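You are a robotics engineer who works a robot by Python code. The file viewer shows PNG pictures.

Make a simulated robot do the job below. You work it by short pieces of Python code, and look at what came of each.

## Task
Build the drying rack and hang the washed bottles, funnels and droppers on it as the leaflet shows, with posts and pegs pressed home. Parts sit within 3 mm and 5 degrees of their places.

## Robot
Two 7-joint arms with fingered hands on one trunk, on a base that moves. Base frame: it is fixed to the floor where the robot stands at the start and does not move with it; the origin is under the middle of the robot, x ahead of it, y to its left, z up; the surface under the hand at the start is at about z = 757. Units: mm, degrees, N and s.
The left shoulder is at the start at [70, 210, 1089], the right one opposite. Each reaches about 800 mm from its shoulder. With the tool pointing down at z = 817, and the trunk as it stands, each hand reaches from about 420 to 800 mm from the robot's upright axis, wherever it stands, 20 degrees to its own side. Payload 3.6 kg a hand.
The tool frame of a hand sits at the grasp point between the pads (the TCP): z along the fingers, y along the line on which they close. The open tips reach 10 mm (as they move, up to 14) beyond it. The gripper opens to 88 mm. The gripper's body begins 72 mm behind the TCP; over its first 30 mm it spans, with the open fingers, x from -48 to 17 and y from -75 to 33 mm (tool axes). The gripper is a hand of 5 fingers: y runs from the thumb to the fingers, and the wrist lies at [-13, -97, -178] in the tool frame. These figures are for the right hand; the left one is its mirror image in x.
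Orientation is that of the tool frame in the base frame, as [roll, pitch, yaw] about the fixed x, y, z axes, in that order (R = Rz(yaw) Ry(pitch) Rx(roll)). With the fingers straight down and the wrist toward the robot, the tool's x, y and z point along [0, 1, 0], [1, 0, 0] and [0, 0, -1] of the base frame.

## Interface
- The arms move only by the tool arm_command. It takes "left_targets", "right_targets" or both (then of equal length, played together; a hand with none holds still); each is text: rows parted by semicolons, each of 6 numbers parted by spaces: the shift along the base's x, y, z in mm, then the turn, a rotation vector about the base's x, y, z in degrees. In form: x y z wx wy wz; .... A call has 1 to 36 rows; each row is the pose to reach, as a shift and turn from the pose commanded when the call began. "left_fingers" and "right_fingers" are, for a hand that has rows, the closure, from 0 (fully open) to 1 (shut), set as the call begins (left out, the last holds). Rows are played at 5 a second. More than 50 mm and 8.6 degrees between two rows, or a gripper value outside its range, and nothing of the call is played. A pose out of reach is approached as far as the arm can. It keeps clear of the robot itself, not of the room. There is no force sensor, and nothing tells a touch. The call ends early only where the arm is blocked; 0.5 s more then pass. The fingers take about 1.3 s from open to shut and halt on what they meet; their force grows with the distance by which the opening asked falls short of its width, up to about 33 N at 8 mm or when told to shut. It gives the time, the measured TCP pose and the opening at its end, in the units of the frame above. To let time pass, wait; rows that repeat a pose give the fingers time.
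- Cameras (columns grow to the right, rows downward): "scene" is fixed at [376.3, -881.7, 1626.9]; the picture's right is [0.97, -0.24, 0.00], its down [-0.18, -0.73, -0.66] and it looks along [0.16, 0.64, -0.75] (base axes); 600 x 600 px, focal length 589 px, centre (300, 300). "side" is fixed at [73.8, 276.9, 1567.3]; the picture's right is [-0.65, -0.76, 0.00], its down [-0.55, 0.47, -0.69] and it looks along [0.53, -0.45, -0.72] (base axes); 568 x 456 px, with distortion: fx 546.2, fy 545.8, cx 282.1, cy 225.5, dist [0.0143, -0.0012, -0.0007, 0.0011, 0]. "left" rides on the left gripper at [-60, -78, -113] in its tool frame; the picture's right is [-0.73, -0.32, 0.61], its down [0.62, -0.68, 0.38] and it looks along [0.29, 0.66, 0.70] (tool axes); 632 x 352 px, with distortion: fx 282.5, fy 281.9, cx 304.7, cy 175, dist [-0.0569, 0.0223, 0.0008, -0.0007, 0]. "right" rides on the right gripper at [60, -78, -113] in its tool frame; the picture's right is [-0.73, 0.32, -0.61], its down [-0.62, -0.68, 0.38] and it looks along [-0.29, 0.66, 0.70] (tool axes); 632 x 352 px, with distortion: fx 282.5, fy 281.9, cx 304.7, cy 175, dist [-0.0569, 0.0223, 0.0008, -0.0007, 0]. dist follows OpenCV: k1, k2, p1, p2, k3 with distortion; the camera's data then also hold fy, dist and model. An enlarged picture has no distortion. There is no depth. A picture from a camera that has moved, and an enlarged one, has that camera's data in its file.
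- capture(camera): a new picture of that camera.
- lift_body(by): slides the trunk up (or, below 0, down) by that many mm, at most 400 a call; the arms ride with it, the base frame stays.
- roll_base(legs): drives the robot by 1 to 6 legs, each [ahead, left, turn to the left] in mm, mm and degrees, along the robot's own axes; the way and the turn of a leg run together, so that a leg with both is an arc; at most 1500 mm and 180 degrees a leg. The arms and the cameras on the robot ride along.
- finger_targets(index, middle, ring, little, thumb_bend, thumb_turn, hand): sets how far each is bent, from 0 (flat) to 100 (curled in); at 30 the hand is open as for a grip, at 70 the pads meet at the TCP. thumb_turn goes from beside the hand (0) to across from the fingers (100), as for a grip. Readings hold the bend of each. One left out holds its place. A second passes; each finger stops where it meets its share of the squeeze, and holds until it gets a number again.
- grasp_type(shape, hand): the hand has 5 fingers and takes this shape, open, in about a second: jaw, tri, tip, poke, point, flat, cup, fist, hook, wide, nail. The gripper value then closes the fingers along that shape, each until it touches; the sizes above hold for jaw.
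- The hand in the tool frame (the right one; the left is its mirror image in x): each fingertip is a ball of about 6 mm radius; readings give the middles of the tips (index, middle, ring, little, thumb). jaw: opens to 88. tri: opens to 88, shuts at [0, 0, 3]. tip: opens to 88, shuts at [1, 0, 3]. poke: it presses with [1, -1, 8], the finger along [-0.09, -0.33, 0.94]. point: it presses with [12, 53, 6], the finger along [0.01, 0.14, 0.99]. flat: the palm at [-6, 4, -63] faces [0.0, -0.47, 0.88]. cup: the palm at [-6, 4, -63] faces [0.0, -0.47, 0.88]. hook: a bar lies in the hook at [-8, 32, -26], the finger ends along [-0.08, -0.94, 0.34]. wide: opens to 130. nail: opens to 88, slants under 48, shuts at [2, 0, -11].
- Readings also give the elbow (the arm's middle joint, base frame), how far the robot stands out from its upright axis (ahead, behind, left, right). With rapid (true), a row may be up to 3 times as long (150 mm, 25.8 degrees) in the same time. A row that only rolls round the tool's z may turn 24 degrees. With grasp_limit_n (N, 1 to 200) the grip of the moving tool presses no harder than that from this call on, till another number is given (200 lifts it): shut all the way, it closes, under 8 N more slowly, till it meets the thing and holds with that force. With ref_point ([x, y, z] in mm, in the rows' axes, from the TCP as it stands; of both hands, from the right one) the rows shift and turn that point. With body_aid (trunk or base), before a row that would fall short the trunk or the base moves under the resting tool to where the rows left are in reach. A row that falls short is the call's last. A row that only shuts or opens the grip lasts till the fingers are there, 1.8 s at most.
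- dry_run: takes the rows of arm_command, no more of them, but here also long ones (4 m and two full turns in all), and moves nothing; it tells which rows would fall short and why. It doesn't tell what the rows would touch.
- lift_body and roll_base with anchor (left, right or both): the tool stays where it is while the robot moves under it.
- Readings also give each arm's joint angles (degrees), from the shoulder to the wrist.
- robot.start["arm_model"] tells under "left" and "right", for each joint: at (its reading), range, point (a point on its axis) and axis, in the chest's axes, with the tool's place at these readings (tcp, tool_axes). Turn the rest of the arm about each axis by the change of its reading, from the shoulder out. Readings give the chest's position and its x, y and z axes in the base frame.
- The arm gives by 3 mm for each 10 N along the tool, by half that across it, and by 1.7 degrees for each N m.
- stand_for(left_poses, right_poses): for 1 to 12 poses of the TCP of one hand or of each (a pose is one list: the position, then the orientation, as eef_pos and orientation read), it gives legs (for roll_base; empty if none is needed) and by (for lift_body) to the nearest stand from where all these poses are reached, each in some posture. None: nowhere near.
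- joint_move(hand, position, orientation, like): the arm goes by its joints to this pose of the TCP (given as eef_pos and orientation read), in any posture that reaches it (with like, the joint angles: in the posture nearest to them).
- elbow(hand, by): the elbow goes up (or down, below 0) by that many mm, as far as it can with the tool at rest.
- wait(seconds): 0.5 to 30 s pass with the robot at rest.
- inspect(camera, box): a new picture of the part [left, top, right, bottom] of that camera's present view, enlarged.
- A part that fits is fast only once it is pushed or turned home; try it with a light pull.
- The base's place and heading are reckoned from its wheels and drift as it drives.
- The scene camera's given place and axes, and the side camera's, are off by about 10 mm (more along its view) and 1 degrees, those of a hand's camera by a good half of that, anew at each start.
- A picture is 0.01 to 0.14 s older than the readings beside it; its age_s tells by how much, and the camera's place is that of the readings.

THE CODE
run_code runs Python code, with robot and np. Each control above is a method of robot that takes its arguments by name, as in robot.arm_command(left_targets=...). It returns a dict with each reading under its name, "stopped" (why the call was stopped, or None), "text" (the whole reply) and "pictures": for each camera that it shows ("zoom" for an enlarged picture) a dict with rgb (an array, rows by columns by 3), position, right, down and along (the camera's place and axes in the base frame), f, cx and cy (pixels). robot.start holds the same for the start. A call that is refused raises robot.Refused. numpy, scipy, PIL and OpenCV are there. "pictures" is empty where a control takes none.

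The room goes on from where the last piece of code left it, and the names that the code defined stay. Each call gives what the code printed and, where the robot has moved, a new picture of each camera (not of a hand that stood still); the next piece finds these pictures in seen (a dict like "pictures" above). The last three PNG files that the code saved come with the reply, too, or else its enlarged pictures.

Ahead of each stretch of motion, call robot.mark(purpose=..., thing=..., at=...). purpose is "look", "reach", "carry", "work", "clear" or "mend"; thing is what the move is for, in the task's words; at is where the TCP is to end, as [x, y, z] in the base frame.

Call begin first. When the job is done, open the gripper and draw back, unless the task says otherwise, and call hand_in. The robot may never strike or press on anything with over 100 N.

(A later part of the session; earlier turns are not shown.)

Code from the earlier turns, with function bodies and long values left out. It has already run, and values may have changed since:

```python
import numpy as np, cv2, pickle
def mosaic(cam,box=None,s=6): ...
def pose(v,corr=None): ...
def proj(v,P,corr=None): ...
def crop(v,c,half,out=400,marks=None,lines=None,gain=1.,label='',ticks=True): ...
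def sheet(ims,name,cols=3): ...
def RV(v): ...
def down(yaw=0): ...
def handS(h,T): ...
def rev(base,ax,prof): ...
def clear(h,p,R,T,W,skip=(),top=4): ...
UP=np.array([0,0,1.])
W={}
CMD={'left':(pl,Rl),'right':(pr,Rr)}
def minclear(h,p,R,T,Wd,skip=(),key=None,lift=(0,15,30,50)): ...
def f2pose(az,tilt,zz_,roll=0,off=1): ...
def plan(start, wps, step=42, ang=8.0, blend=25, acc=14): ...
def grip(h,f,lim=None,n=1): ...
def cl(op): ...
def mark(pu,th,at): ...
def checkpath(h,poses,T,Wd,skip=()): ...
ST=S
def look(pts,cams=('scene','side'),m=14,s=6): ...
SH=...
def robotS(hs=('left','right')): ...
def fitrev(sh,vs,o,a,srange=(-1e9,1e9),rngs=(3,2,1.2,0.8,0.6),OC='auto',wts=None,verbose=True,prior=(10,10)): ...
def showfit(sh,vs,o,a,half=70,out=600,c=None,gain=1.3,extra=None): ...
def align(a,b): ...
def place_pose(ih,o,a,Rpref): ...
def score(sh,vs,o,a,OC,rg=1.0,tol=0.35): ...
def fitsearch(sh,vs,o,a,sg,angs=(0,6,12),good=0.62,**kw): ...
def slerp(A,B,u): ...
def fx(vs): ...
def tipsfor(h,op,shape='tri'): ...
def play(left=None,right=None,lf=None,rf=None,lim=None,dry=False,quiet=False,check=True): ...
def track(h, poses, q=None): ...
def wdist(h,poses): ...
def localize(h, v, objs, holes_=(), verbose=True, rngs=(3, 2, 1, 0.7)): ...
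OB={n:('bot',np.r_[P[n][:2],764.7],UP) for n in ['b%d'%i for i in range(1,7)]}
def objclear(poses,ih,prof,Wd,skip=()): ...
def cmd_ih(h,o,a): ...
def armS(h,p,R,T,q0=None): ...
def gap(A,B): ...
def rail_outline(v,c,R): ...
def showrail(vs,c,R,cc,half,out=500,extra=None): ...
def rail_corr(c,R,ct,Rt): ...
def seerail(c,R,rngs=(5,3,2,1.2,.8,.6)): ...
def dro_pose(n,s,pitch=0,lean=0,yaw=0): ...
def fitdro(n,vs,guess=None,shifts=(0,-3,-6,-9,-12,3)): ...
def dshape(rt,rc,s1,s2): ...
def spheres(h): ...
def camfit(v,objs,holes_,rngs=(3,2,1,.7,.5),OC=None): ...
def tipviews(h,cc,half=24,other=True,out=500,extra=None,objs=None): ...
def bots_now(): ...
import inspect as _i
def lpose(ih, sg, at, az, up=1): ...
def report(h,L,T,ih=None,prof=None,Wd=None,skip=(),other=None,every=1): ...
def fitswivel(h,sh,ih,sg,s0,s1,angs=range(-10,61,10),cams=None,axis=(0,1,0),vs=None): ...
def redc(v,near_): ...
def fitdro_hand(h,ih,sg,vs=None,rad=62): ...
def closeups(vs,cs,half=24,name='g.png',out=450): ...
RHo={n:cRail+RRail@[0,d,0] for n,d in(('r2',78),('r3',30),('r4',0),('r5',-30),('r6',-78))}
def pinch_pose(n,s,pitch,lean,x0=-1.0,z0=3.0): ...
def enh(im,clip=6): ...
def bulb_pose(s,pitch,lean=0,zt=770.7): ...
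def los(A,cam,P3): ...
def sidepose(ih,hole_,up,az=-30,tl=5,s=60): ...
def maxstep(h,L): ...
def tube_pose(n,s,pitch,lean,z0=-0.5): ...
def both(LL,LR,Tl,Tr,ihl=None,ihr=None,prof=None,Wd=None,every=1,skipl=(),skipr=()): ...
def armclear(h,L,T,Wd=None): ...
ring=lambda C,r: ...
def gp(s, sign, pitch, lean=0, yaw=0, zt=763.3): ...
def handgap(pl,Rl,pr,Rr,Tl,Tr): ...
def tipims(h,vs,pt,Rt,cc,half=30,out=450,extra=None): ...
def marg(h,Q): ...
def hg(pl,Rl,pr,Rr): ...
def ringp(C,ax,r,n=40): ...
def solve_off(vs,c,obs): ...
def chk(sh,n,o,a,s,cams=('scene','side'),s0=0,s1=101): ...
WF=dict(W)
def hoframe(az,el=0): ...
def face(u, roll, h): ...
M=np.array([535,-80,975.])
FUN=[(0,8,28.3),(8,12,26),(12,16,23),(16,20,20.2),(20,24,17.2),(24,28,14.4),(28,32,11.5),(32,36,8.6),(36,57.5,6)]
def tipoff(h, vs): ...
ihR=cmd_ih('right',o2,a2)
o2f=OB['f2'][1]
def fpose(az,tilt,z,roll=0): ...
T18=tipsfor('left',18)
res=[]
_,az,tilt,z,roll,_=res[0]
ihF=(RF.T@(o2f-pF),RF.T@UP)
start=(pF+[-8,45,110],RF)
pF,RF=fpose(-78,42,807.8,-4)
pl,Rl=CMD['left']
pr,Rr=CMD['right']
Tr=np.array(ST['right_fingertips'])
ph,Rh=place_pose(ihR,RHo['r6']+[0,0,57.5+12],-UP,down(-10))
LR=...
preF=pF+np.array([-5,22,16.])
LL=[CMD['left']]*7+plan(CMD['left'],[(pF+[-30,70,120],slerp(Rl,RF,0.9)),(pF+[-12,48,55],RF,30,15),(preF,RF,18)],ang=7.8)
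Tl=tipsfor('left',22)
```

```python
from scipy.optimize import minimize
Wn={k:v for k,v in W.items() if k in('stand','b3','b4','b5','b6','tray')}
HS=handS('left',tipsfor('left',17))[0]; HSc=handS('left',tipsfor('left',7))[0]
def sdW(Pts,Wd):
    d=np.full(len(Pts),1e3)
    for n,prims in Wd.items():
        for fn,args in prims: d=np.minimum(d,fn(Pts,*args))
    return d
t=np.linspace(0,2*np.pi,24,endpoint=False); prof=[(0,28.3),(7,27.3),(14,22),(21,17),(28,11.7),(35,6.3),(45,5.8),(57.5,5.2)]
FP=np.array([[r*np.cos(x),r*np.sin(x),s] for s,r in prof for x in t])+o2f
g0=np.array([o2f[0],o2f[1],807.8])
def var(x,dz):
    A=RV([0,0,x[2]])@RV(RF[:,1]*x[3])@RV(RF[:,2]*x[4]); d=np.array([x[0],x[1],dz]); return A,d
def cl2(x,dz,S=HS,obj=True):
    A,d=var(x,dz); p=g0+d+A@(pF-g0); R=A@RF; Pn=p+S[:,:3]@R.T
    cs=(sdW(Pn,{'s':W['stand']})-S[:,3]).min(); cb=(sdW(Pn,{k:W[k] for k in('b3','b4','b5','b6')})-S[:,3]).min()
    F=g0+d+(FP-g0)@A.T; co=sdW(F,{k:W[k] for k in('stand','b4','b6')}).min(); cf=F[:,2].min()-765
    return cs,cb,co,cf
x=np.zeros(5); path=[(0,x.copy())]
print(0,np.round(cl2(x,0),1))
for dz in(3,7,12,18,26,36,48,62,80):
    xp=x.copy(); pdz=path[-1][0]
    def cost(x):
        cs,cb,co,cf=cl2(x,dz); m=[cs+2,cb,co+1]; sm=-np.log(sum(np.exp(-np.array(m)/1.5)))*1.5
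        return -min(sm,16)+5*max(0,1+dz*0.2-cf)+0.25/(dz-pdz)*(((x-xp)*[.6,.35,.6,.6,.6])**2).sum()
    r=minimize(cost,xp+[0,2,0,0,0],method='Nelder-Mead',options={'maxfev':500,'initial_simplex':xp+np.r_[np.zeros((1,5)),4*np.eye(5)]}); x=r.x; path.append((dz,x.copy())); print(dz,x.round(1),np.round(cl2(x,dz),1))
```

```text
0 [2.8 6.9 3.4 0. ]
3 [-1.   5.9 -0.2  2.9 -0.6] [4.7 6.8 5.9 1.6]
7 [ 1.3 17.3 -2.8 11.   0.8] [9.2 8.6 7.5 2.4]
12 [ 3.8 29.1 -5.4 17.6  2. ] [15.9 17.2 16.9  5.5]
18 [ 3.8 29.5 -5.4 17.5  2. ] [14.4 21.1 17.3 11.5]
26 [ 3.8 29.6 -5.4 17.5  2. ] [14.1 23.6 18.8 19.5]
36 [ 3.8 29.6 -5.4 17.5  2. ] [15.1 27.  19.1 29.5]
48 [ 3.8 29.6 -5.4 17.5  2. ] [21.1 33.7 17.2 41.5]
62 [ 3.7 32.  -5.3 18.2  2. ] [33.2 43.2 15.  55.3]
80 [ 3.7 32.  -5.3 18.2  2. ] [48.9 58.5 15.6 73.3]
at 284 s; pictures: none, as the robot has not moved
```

```python
def vpose(x,dz):
    A,d=var(np.array(x,float),dz); return g0+d+A@(pF-g0),A@RF
xs=[3.8,30,-5.4,17.5,2]
LL=[CMD['left']]*7+plan(CMD['left'],[(vpose(xs,120)[0]+[-25,8,0],slerp(Rl,vpose(xs,0)[1],0.92)),vpose(xs,70)+(35,15),vpose(xs,16)+(20,)],ang=7.8)
LR=[CMD['right']]*2+plan(CMD['right'],[(pr-Rr[:,2]*30,Rr,18),(np.array([548,-250,1038.]),slerp(Rr,Rh,0.6)),(ph+[16,14,50],Rh,42,20),(ph,Rh,22)],ang=7.8)
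Tl=tipsfor('left',20)
c1=checkpath('left',LL,Tl,W); c2=objclear(LR[:-1],ihR,FUN,W); print(c1,c2,maxstep('left',LL),maxstep('right',LR))
if c1[0][0]>12 and c2[0]>11:
    mark('carry','funnel',ph)
    play(left=LL,right=LR,lf=cl(20))
    print(ST['right_fingertips'],ST['right_bend'])
    o,a=CMD['right'][0]+CMD['right'][1]@ihR[0],CMD['right'][1]@ihR[1]
    vs=look([o+d for d in 32*np.r_[np.eye(3),-np.eye(3)]]+[o+a*70],('scene','side','right'),m=12)
    o2,a2=fitsearch('fun',vs,o,a,4,wts={'right':.1}); print(o2-o,a2,'tip-hole',o2+57.5*a2-RHo['r6'],cmd_ih('right',o2,a2))
    sheet(showfit('fun',vs,o2,a2,half=52,out=600),'fit.png',cols=3)
```

```text
Traceback (most recent call last):
  File "code154", line 7, in <module>
    c1=checkpath('left',LL,Tl,W); c2=objclear(LR[:-1],ihR,FUN,W); print(c1,c2,maxstep('left',LL),maxstep('right',LR))
IndexError: only integers, slices (`:`), ellipsis (`...`), numpy.newaxis (`None`) and integer or boolean arrays are valid indices
at 284 s; pictures: none, as the robot has not moved
```

```python
import traceback
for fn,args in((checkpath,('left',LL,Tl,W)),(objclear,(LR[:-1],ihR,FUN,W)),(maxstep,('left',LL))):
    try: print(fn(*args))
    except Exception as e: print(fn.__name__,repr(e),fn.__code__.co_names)
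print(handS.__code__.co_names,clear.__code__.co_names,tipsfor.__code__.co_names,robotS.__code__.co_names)
```

```text
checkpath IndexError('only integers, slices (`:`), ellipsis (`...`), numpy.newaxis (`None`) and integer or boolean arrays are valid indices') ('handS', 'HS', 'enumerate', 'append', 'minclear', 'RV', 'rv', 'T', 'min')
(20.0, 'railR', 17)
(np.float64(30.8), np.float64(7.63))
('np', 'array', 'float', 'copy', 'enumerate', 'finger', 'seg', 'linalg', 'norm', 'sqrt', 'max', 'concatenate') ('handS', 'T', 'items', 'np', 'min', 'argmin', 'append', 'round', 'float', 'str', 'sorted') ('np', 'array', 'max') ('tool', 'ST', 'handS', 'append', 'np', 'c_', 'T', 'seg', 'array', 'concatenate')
at 284 s; pictures: none, as the robot has not moved
```

```python
HSa=HS; HS={}
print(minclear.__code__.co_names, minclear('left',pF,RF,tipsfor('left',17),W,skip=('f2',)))
c1=checkpath('left',LL,Tl,W); c2=objclear(LR[:-1],ihR,FUN,W); print(c1,c2,maxstep('left',LL),maxstep('right',LR))
if c1[0][0]>12 and c2[0]>11:
    mark('carry','funnel',ph)
    play(left=LL,right=LR,lf=cl(20))
    print(ST['right_fingertips'],ST['right_bend'])
    o,a=CMD['right'][0]+CMD['right'][1]@ihR[0],CMD['right'][1]@ihR[1]
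    vs=look([o+d for d in 32*np.r_[np.eye(3),-np.eye(3)]]+[o+a*70],('scene','side','right'),m=12)
    o2,a2=fitsearch('fun',vs,o,a,4,wts={'right':.1}); print(o2-o,a2,'tip-hole',o2+57.5*a2-RHo['r6'],cmd_ih('right',o2,a2))
    sheet(showfit('fun',vs,o2,a2,half=52,out=600),'fit.png',cols=3)
```

```text
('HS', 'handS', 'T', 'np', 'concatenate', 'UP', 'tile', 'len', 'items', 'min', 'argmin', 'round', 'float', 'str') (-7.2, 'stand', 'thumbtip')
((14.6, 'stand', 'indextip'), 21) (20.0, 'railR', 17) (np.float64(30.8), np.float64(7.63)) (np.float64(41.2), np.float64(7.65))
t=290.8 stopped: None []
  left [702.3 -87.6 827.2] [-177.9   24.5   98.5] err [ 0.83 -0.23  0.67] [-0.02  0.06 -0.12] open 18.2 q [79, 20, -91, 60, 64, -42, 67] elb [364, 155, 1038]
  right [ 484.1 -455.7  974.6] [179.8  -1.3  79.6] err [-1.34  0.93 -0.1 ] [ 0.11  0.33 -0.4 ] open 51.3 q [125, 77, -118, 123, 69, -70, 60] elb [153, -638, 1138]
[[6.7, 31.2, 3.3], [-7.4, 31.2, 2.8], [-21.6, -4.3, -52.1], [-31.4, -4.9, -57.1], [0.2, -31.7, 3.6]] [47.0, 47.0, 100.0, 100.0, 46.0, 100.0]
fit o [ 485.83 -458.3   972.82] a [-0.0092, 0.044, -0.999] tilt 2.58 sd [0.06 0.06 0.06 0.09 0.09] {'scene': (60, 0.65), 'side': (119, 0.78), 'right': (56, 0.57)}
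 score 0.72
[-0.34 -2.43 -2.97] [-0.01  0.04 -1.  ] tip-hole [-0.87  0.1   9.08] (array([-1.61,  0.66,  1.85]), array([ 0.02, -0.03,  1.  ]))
at 291 s; pictures: scene, right, left, side, fit.png
```

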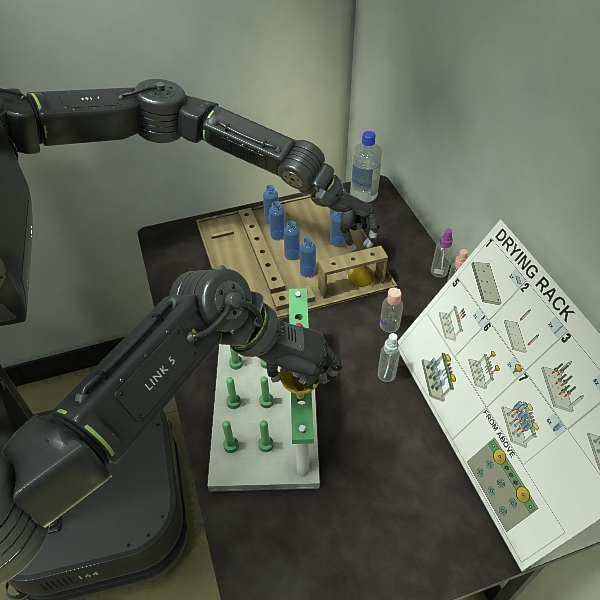

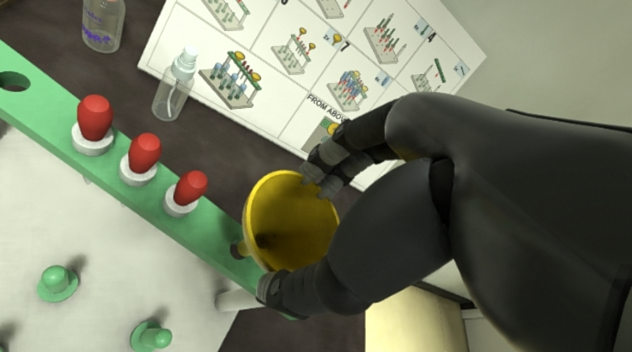

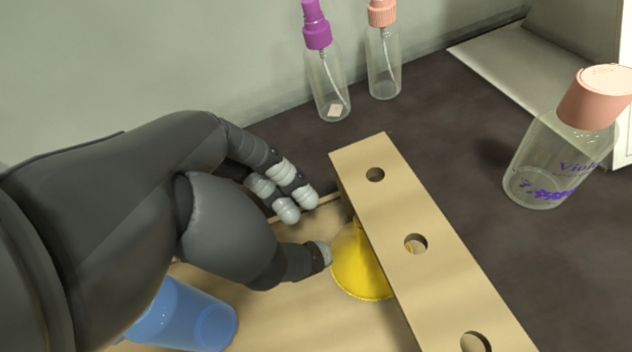

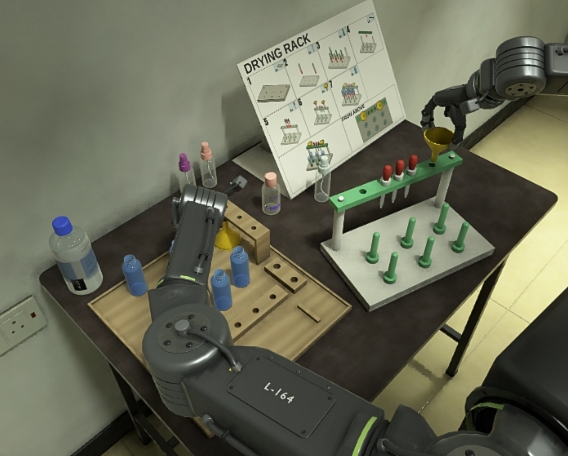

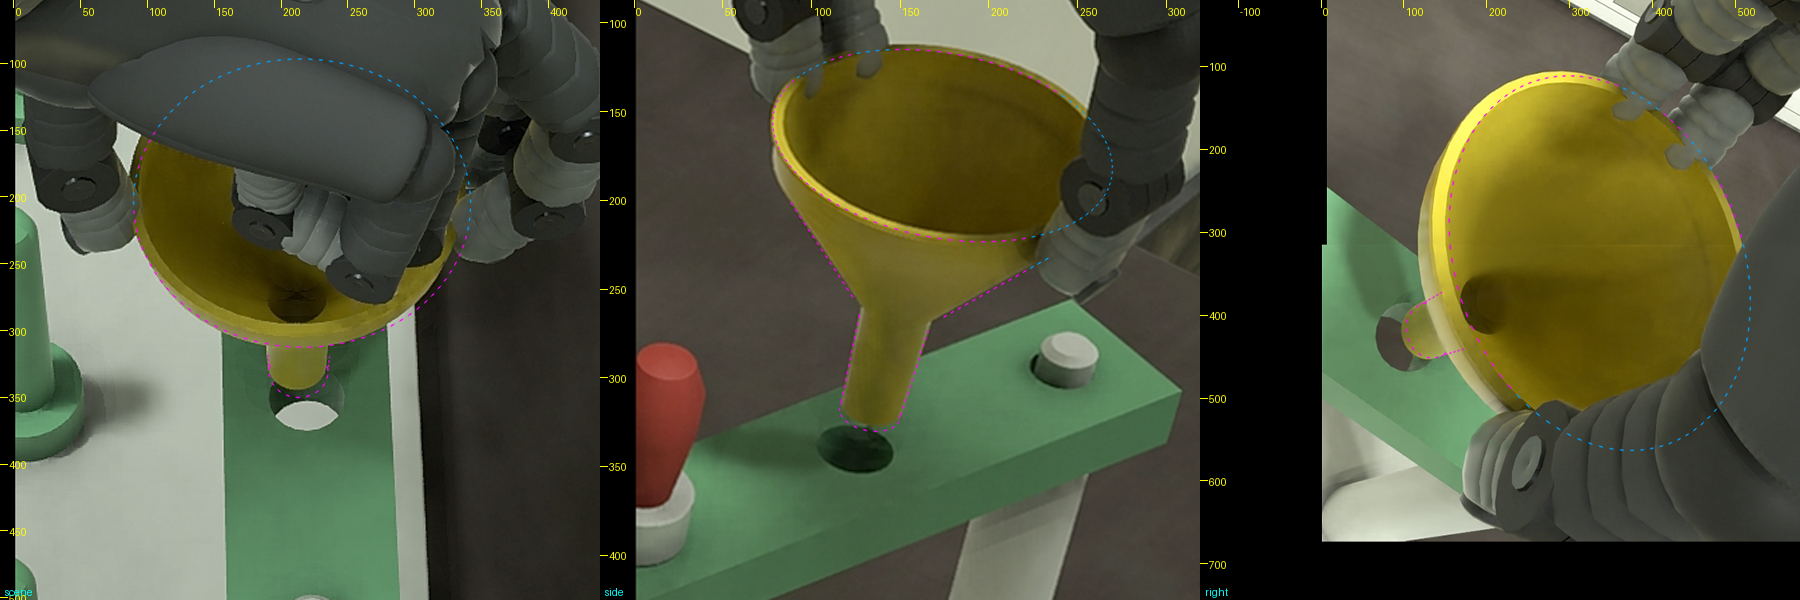

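```python
SH['fun2']={'segs':[(37,57,6,5.2),(9,32,25.8,8.6)],'rims':[(57.5,5.2,1)]}
def funviews(vs,o,a,H,out=600,half=40):
    ims=[]
    for k,v in vs.items():
        pp,RR,f_=pose(v); c=o+a*38; z=(c-pp)@RR[:,2]
        ims.append(crop(v,proj(v,c),half*f_/z,out,lines=[proj(v,ringp(o+a*s,a,r)) for s,r in((0,28.3),(35.5,6.1),(57.5,5.2))]+([proj(v,ringp(H,UP,6.75))] if H is not None else []),gain=1.3,label=k,ticks=False))
    return ims
best=None
for dz in(0,1.5,3):
    oo,aa=fitrev('fun2',fx(vs),o+[0,0,dz-1.5],a,verbose=False,rngs=(3,2,1,.7,.5)); s=score('fun2',fx(vs),oo,aa,robotS()); print(s,oo-o,aa,oo+57.5*aa-RHo['r6'])
    if best is None or s>best[0]: best=(s,oo,aa)
_,o2,a2=best
sheet(funviews(vs,o2,a2,RHo['r6']),'fit.png')
```

```text
0.9882352941176471 [-1.24 -0.7  -1.13] [ 0.    0.02 -1.  ] [-1.03  0.49 10.88]
0.9882352941176471 [-1.24 -0.69 -1.13] [ 0.    0.02 -1.  ] [-1.03  0.49 10.88]
0.9882352941176471 [-1.24 -0.7  -1.13] [ 0.    0.02 -1.  ] [-1.03  0.49 10.88]
at 291 s; pictures: fit.png
```

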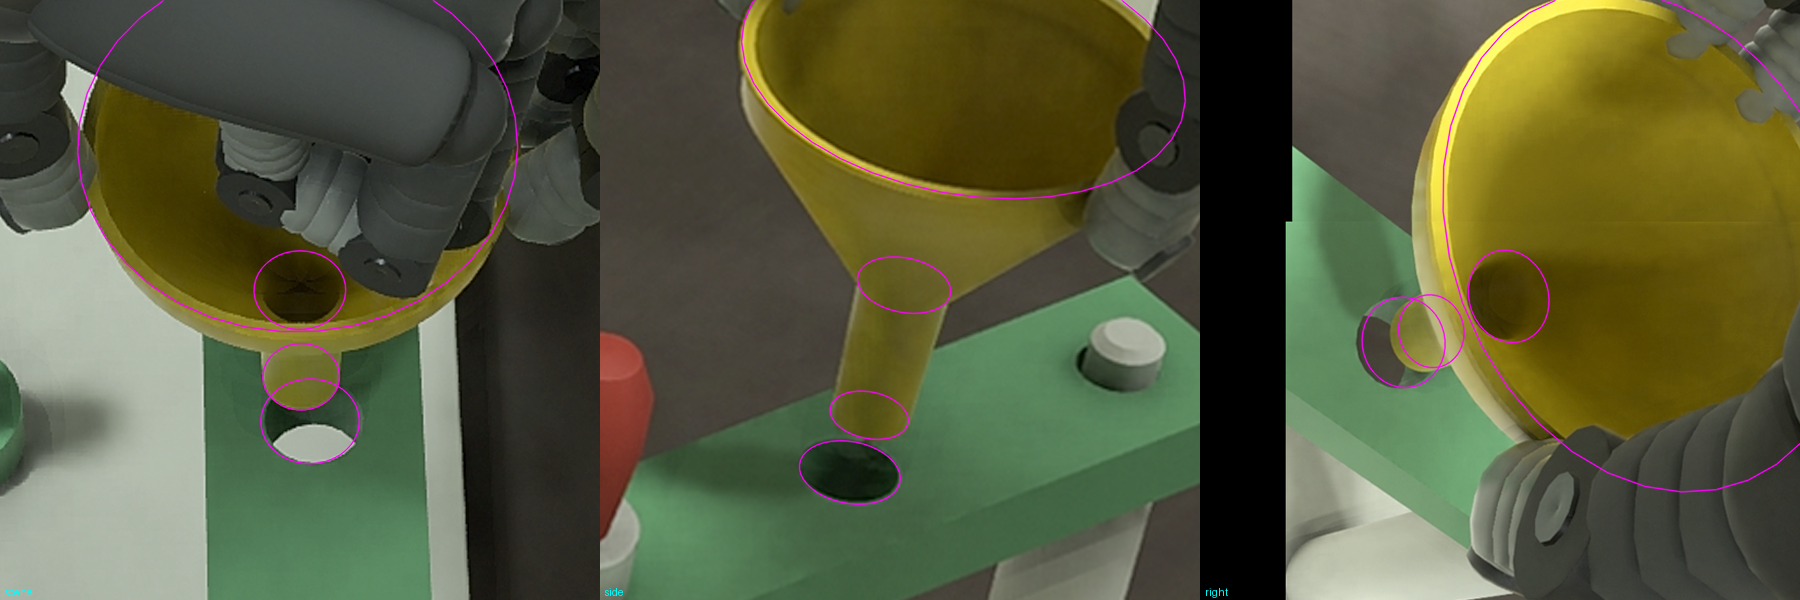

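```python
ihR=cmd_ih('right',o2,a2); H=RHo['r6']
p1,R1=place_pose(ihR,H+[0,0,57.5+4],-UP,CMD['right'][1]); pe=p1-[0,0,4+22.8]
print(clear('right',pe,R1,tipsfor('right',66),W)[:3])
mark('carry','funnel',pe)
L=[(0.4*CMD['right'][0]+0.6*p1+[0,0,1],slerp(CMD['right'][1],R1,0.7)),(p1,R1)]+[(p1-[0,0,d],R1) for d in(3.5,8,14,20,24.5,26.8)]
play(right=L)
o,a=pe+R1@ihR[0],-UP
vs=look([o+d for d in 32*np.r_[np.eye(3),-np.eye(3)]]+[o+a*70],('scene','side'),m=12)
o2,a2=fitrev('fun2',vs,o,a,rngs=(3,2,1,.7,.5)); print(o2-H,a2)
ims=funviews(vs,o2,a2,H,450)
# left hand against the stand and funnel 2
v2=look([o2f+[30,30,0],o2f+[-30,-30,0],CMD['left'][0]+[25,0,20],CMD['left'][0]-[25,0,0]],('scene','side'),m=14)
w,pt,Rt=localize('left',mosaic('left',[212,0,632,352],4),[OB['b6'],('fun',o2f,UP)],['s1','s2','s3']); v2['left']=w
oo,aa=fitrev('fun',v2,o2f,UP,wts={'left':.3},rngs=(2,1,.7))
sheet(ims+tipims('left',v2,pt,Rt,o2f+[0,15,45],48,450,extra=lambda v:[proj(v,ringp(o2f+[0,0,s],UP,r)) for s,r in((0.5,28.3),(35.5,6.1),(57.5,5.2))]),'fit.png')
```

```text
[(32.9, 'railR', 'indextip'), (40.4, 'd2R', 'index'), (52.3, 'PB', 'middletip')]
t=292.9 stopped: None []
  right [ 486.  -456.   940.7] [179.9  -0.3  79.6] err [-0.68 -0.06 -0.32] [ 0.33  0.39 -0.4 ] open 51.4 q [120, 76, -119, 124, 63, -67, 63] elb [158, -634, 1134]
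fit o [ 487.12 -457.38  940.56] a [-0.018, 0.0257, -0.9995] tilt 1.80 sd [0.22 0.36 0.28 0.27 0.51] {'scene': (5, 1.0), 'side': (33, 0.97)}
[ 0.95 -1.51 34.27] [-0.02  0.03 -1.  ]
loc [ 0.23 -1.23 -0.22 -0.04 -0.09 -0.1 ] n 171 inl 0.75 true-cmd [ 0.96 -1.47  0.45]
fit o [ 697.5  -119.32  765.59] a [0.0126, 0.0014, 0.9999] tilt 0.72 sd [0.07 0.08 0.11 0.24 0.2 ] {'scene': (81, 0.86), 'side': (27, 0.85), 'left': (62, 0.82)}
at 293 s; pictures: scene, right, side, fit.png
```

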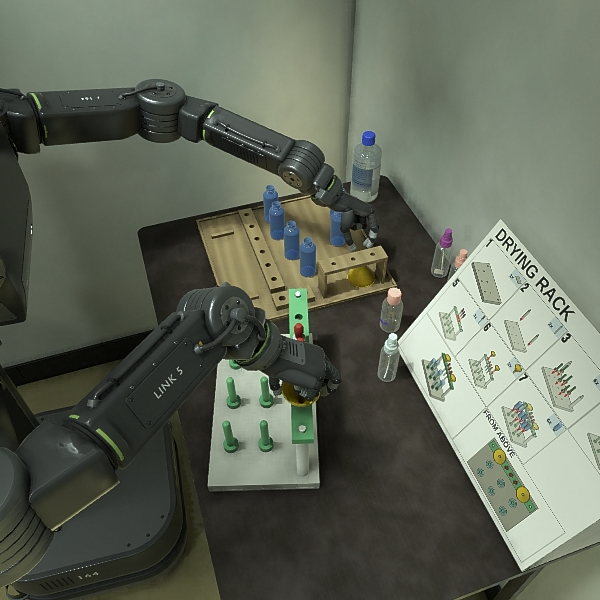

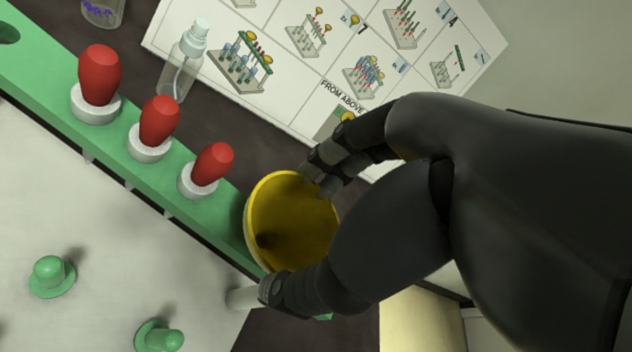

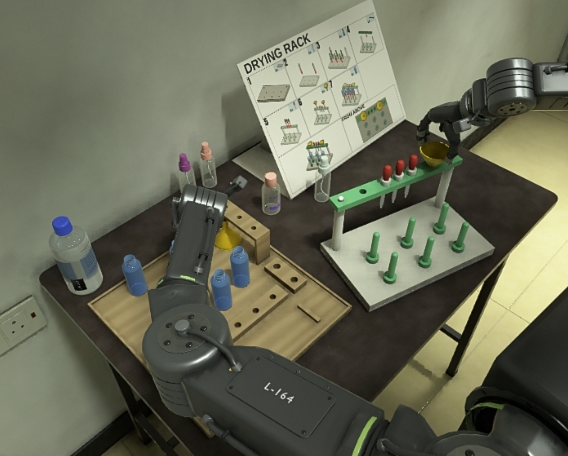

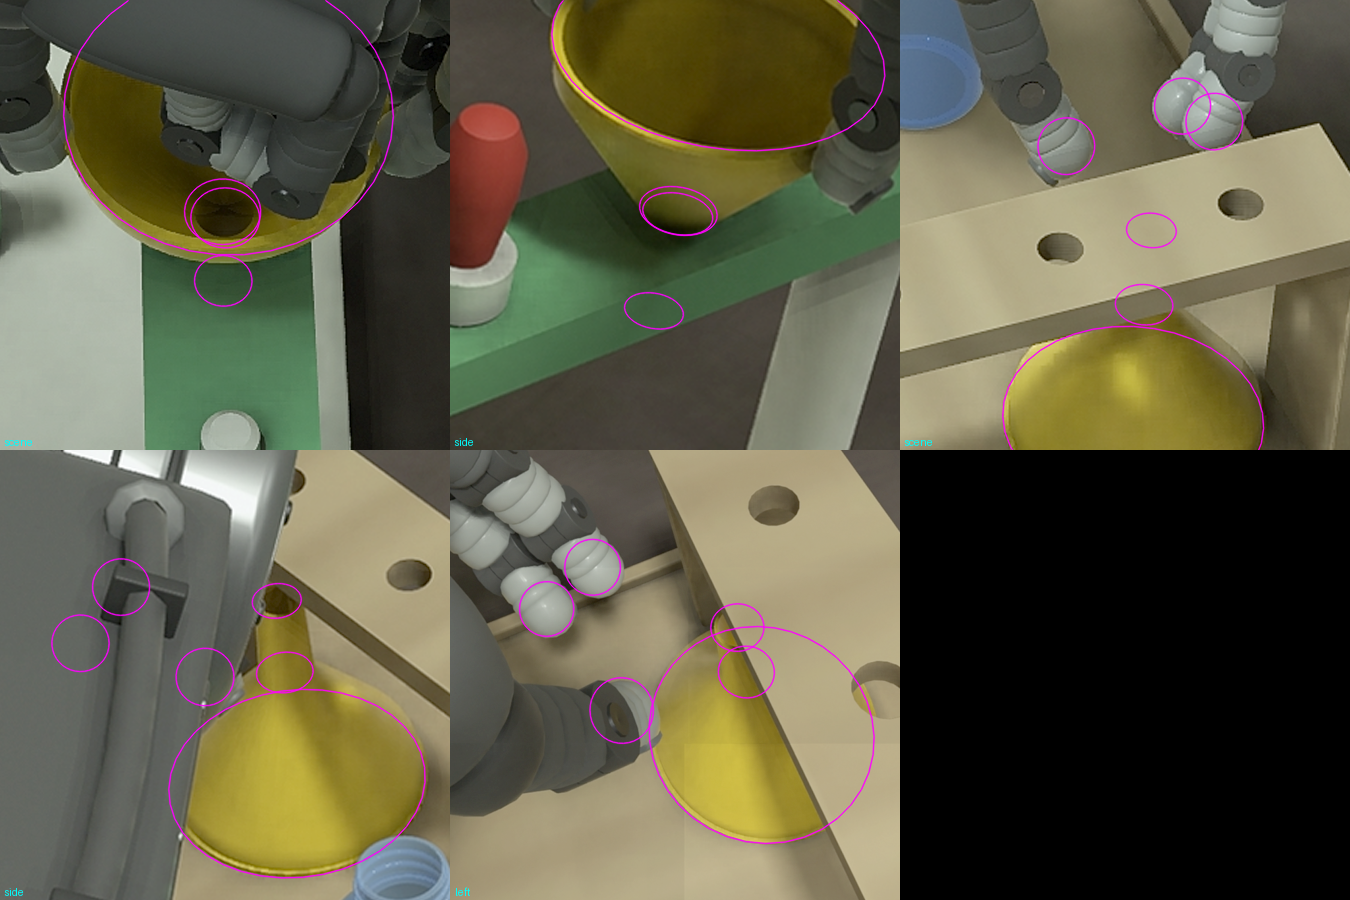

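```python
corr=np.array([-0.4,1.0,-0.4])
steps=[([3.5,27,-5,16.5,1.8],12),([1.3,17.3,-2.8,11,.8],7.5),([0,10,-1.2,6,0],4.5),([-0.5,4.5,-0.2,2.4,-.3],2),([0,1,0,0.5,0],0.4),([0,0,0,0,0],0)]
LL=[(vpose(x_,dz)[0]+corr,vpose(x_,dz)[1]) for x_,dz in steps]
print([clear('left',p-corr,R,tipsfor('left',16),W)[:2] for p,R in LL],maxstep('left',LL))
pr,Rr=CMD['right']
LR=[(pr,Rr)]*2+[(pr+[0,0,d],Rr) for d in(6,22,46,66,76)]
mark('reach','funnel',LL[-1][0])
play(left=LL,right=LR,lf=cl(16),rf=cl(68))
H=RHo['r6']; o,a=H+[0,0,34.5],-UP
vs=look([o+d for d in 32*np.r_[np.eye(3),-np.eye(3)]]+[o+a*70],('scene','side','right'),m=12)
SH['fun3']={'segs':[(9,31,25.8,9.3)],'rims':[(0,28.2,-1)]}
o2,a2=fitrev('fun3',fx(vs),o,a,rngs=(1.5,1,.7,.5)); print(o2-H,a2)
ims=funviews(vs,o2,a2,H,450)
v2=look([o2f+[30,30,0],o2f+[-30,-30,0],CMD['left'][0]+[25,0,40],CMD['left'][0]-[25,0,0]],('scene','side'),m=14)
w,pt,Rt=localize('left',mosaic('left',[212,0,632,352],4),[OB['b6'],('fun',o2f,UP)],['s1','s2','s3']); v2['left']=w
print(ST['left_fingertips'])
sheet(ims+tipims('left',v2,pt,Rt,o2f+[0,0,42],40,450,extra=lambda v:[proj(v,ringp(o2f+[0,0,s],UP,r)) for s,r in((0.5,28.3),(35.5,6.1),(57.5,5.2))]),'fit.png')
```

```text
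[[(14.2, 'stand', 'indextip'), (14.8, 'f2', 'thumbtip')], [(6.9, 'f2', 'thumbtip'), (8.8, 'stand', 'indextip')], [(3.0, 'f2', 'thumbtip'), (5.8, 'stand', 'index')], [(2.0, 'f2', 'thumbtip'), (4.3, 'stand', 'thumb')], [(0.2, 'f2', 'middletip'), (3.0, 'stand', 'index')], [(-0.5, 'f2', 'middletip'), (2.8, 'stand', 'index')]] (np.float64(10.8), np.float64(6.41))
t=294.8 stopped: None []
  left [ 697.3 -115.2  810.5] [-176.7   42.   107.3] err [0.37 0.45 0.87] [-0.05 -0.25  0.12] open 13.8 q [70, 22, -85, 65, 49, -31, 90] elb [349, 163, 998]
  right [ 485.4 -453.8 1017.9] [179.9  -0.3  79.6] err [-1.28  2.14  0.88] [ 0.33  0.39 -0.4 ] open 70.4 q [128, 75, -114, 121, 74, -75, 57] elb [159, -632, 1157]
fit o [ 486.37 -456.33  941.1 ] a [0.009, 0.017, -0.9998] tilt 1.10 sd [0.05 0.05 0.05 0.15 0.16] {'scene': (77, 0.78), 'side': (123, 0.82)}
[ 0.2  -0.46 34.8 ] [ 0.01  0.02 -1.  ]
loc [-0.49 -1.45 -0.76  0.67 -0.06  0.21] n 114 inl 0.94 true-cmd [-0.12 -1.    0.11]
[[-6.8, 14.5, 3.4], [8.3, 14.6, 4.3], [21.2, -5.7, -46.4], [29.5, -6.7, -52.1], [-0.1, -14.2, 2.7]]
at 295 s; pictures: scene, right, left, side, fit.png
```

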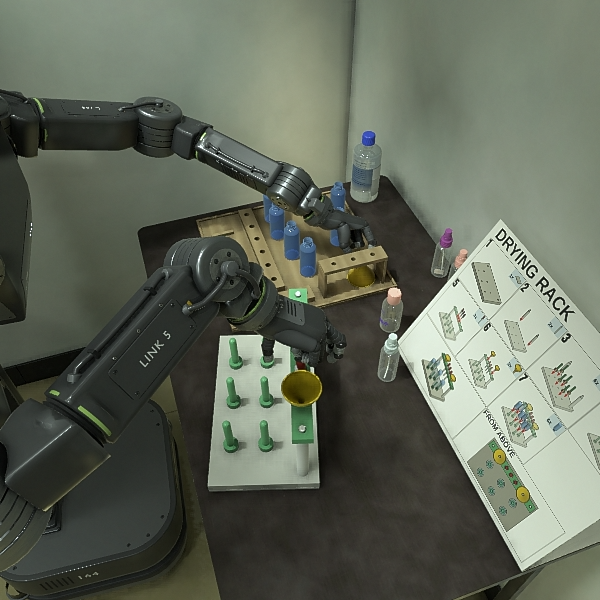

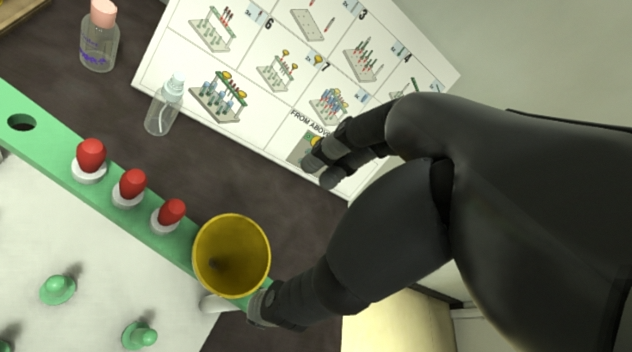

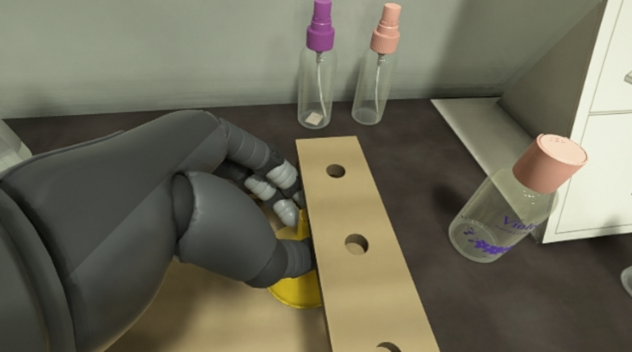

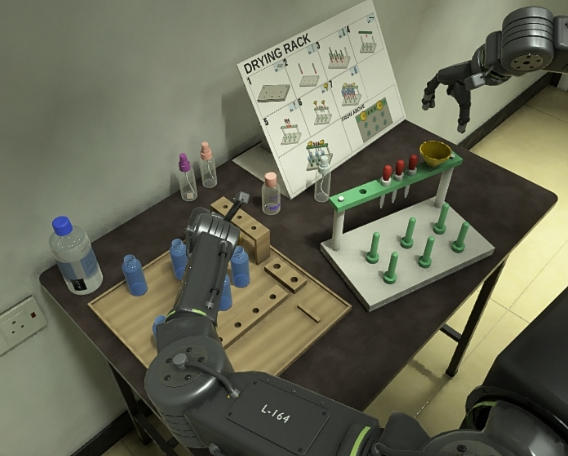

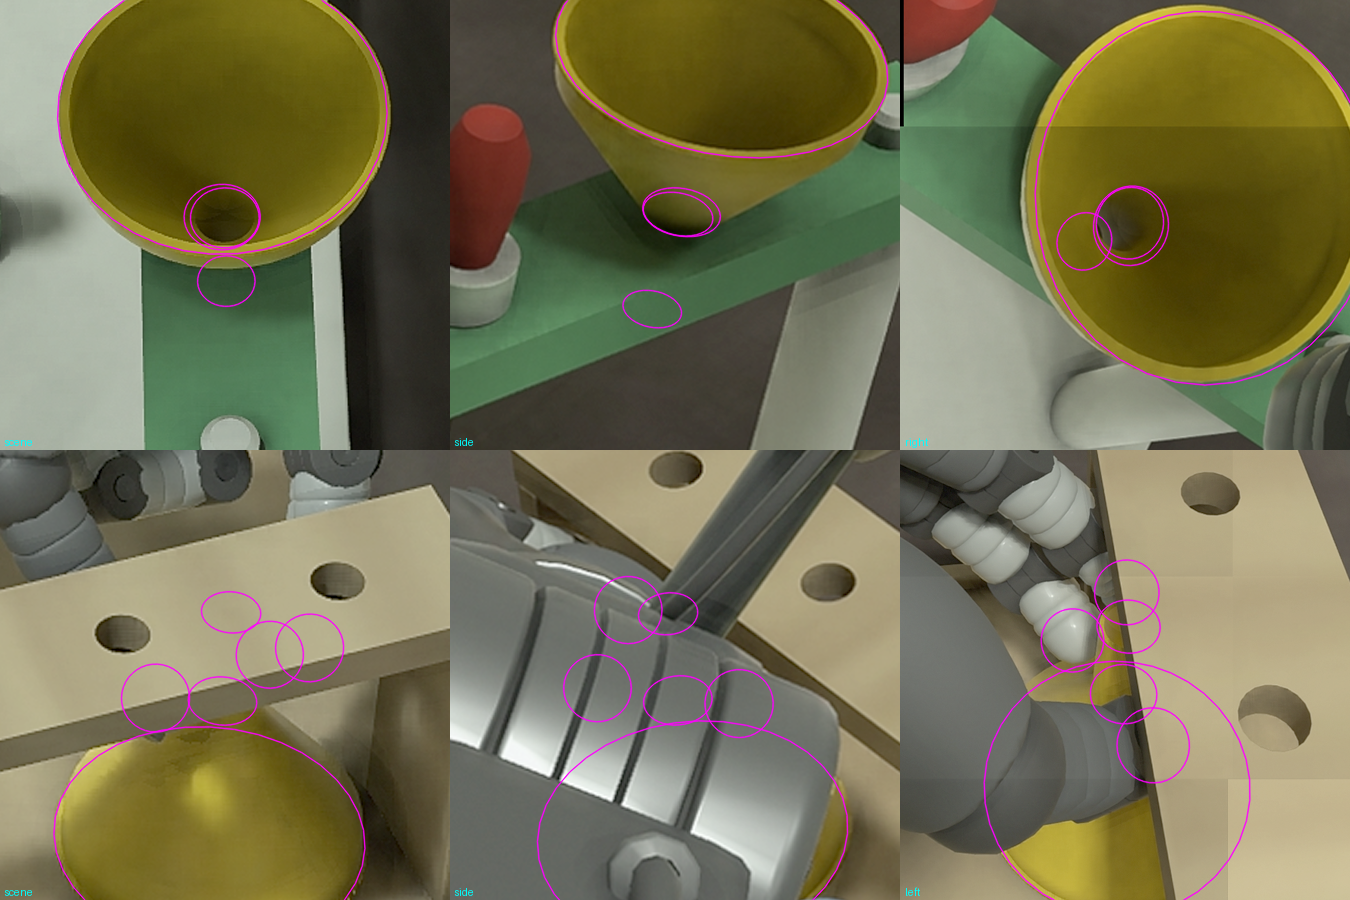

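```python
W['Fr6']=WF['Fr6']
mark('reach','funnel',CMD['left'][0])
grip('left',1.0,lim=4)
print(ST['left_fingertips'],ST['left_bend'])
v2=look([o2f+[30,30,0],o2f+[-30,-30,0],CMD['left'][0]+[25,0,40],CMD['left'][0]-[25,0,0]],('scene','side'),m=14)
w,pt,Rt=localize('left',mosaic('left',[212,0,632,352],4),[OB['b6']],['s1','s2','s3']); v2['left']=w
oo,aa=fitrev('fun',v2,o2f,UP,wts={'left':.3},rngs=(2,1,.7),prior=(10,1))
sheet(tipims('left',v2,pt,Rt,o2f+[0,0,32],44,600,extra=lambda v:[proj(v,ringp(o2f+[0,0,s],UP,r)) for s,r in((0.5,28.3),(35.5,6.1),(57.5,5.2))]),'fit.png')
```

```text
t=295.9 stopped: None []
  left [ 697.8 -114.4  811.4] [-176.8   41.8  107. ] err [0.87 1.25 1.77] [ 0.16 -0.26 -0.11] open 4.6 q [70, 22, -85, 65, 49, -31, 90] elb [349, 163, 998]
[[-7.6, 8.6, 3.3], [6.8, 9.5, 4.4], [20.8, -6.2, -49.1], [30.4, -7.3, -53.2], [0.4, -11.4, 3.0]] [67.0, 66.0, 97.0, 98.0, 68.0, 100.0]
loc [-0.23 -3.3  -0.85  0.    0.01  0.05] n 72 inl 1.0 true-cmd [ 0.63 -2.05  0.92]
fit o [ 696.89 -120.72  766.08] a [0.0238, 0.02, 0.9995] tilt 1.78 sd [0.11 0.23 0.21 0.25 0.28] {'scene': (81, 0.9), 'left': (45, 1.0)}
at 296 s; pictures: scene, left, side, fit.png
```

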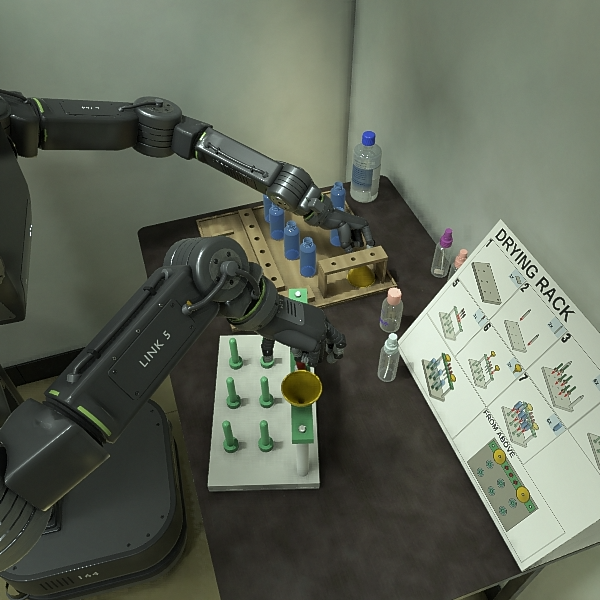

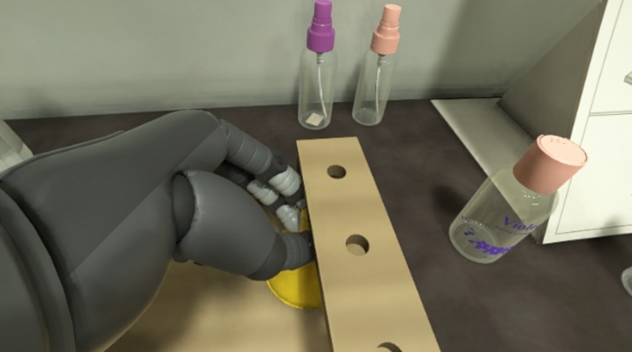

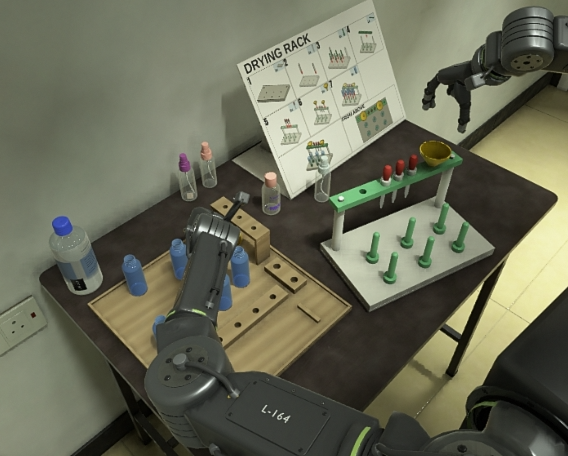

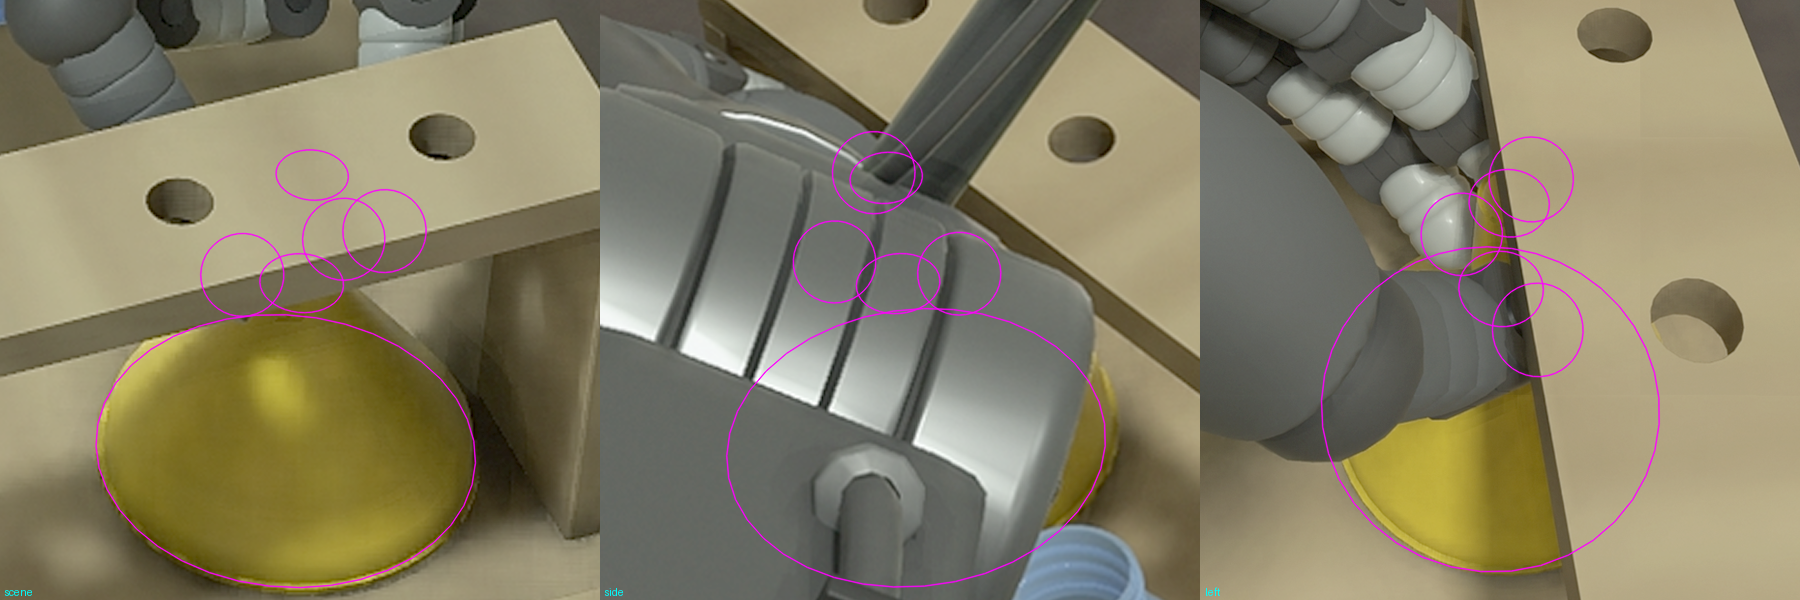

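```python
OB.pop('f2',None); W.pop('f2',None)
ihL=cmd_ih('left',np.array([697.6,-119.6,765.2]),UP)
steps=[([-0.3,2,0,0.6,0],2.2),([-0.5,6,-0.2,2.8,-.3],4),([0,11.5,-1.2,6.5,0],6.5),([1.3,18.5,-2.8,11,.8],9.5),([3,26,-4.6,15.5,1.6],13),([3.8,30,-5.4,17.5,2],17)]
LL=[(vpose(x_,dz)[0]+corr,vpose(x_,dz)[1]) for x_,dz in steps]
print([np.round(cl2(np.array(x_,float),dz,HSc),1) for x_,dz in steps])
mark('carry','funnel',M)
play(left=LL)
print(ST['left_fingertips'],ST['left_bend'])
o,a=CMD['left'][0]+CMD['left'][1]@ihL[0],CMD['left'][1]@ihL[1]
vs=look([o+d for d in 32*np.r_[np.eye(3),-np.eye(3)]]+[o+a*70],('scene','side','left'),m=12)
o2,a2=fitsearch('fun',vs,o,a,43,wts={'left':.3}); print(o2-o,a2,a,cmd_ih('left',o2,a2),ihL)
sheet(funviews(vs,o2,a2,None,600,46),'fit.png')
```

```text
[array([1.7, 6.8, 3.6, 1.9]), array([3. , 6.8, 4.9, 2.7]), array([5.4, 6. , 3.7, 3.6]), array([8.3, 9.4, 8.1, 4.9]), array([12.6, 15.8, 14.3,  7. ]), array([14.7, 20.2, 17.8, 10.5])]
t=297.7 stopped: None []
  left [702.6 -86.6 827.4] [-177.9   24.3   98.4] err [ 1.53 -0.23  0.27] [ 0.18  0.09 -0.22] open 3.1 q [79, 20, -92, 61, 64, -42, 68] elb [361, 154, 1042]
[[-6.9, 7.3, 3.4], [7.2, 9.3, 4.3], [20.4, -5.2, -51.9], [31.4, -6.0, -56.6], [0.2, -9.6, 2.9]] [67.0, 67.0, 99.0, 100.0, 68.0, 100.0]
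fit o [701.05 -84.58 779.26] a [0.0676, -0.0967, 0.993] tilt 6.78 sd [0.1  0.14 0.15 0.15 0.17] {'scene': (70, 0.83), 'left': (92, 0.82)}
 score 0.71
[ 0.97 -7.66 -4.28] [ 0.07 -0.1   0.99] [ 0.02 -0.3   0.95] (array([21.45,  1.76, 42.8 ]), array([-0.51,  0.02, -0.86])) (array([26.7,  1.7, 35.7]), array([-0.67, -0.05, -0.74]))
at 298 s; pictures: scene, left, side, fit.png
```

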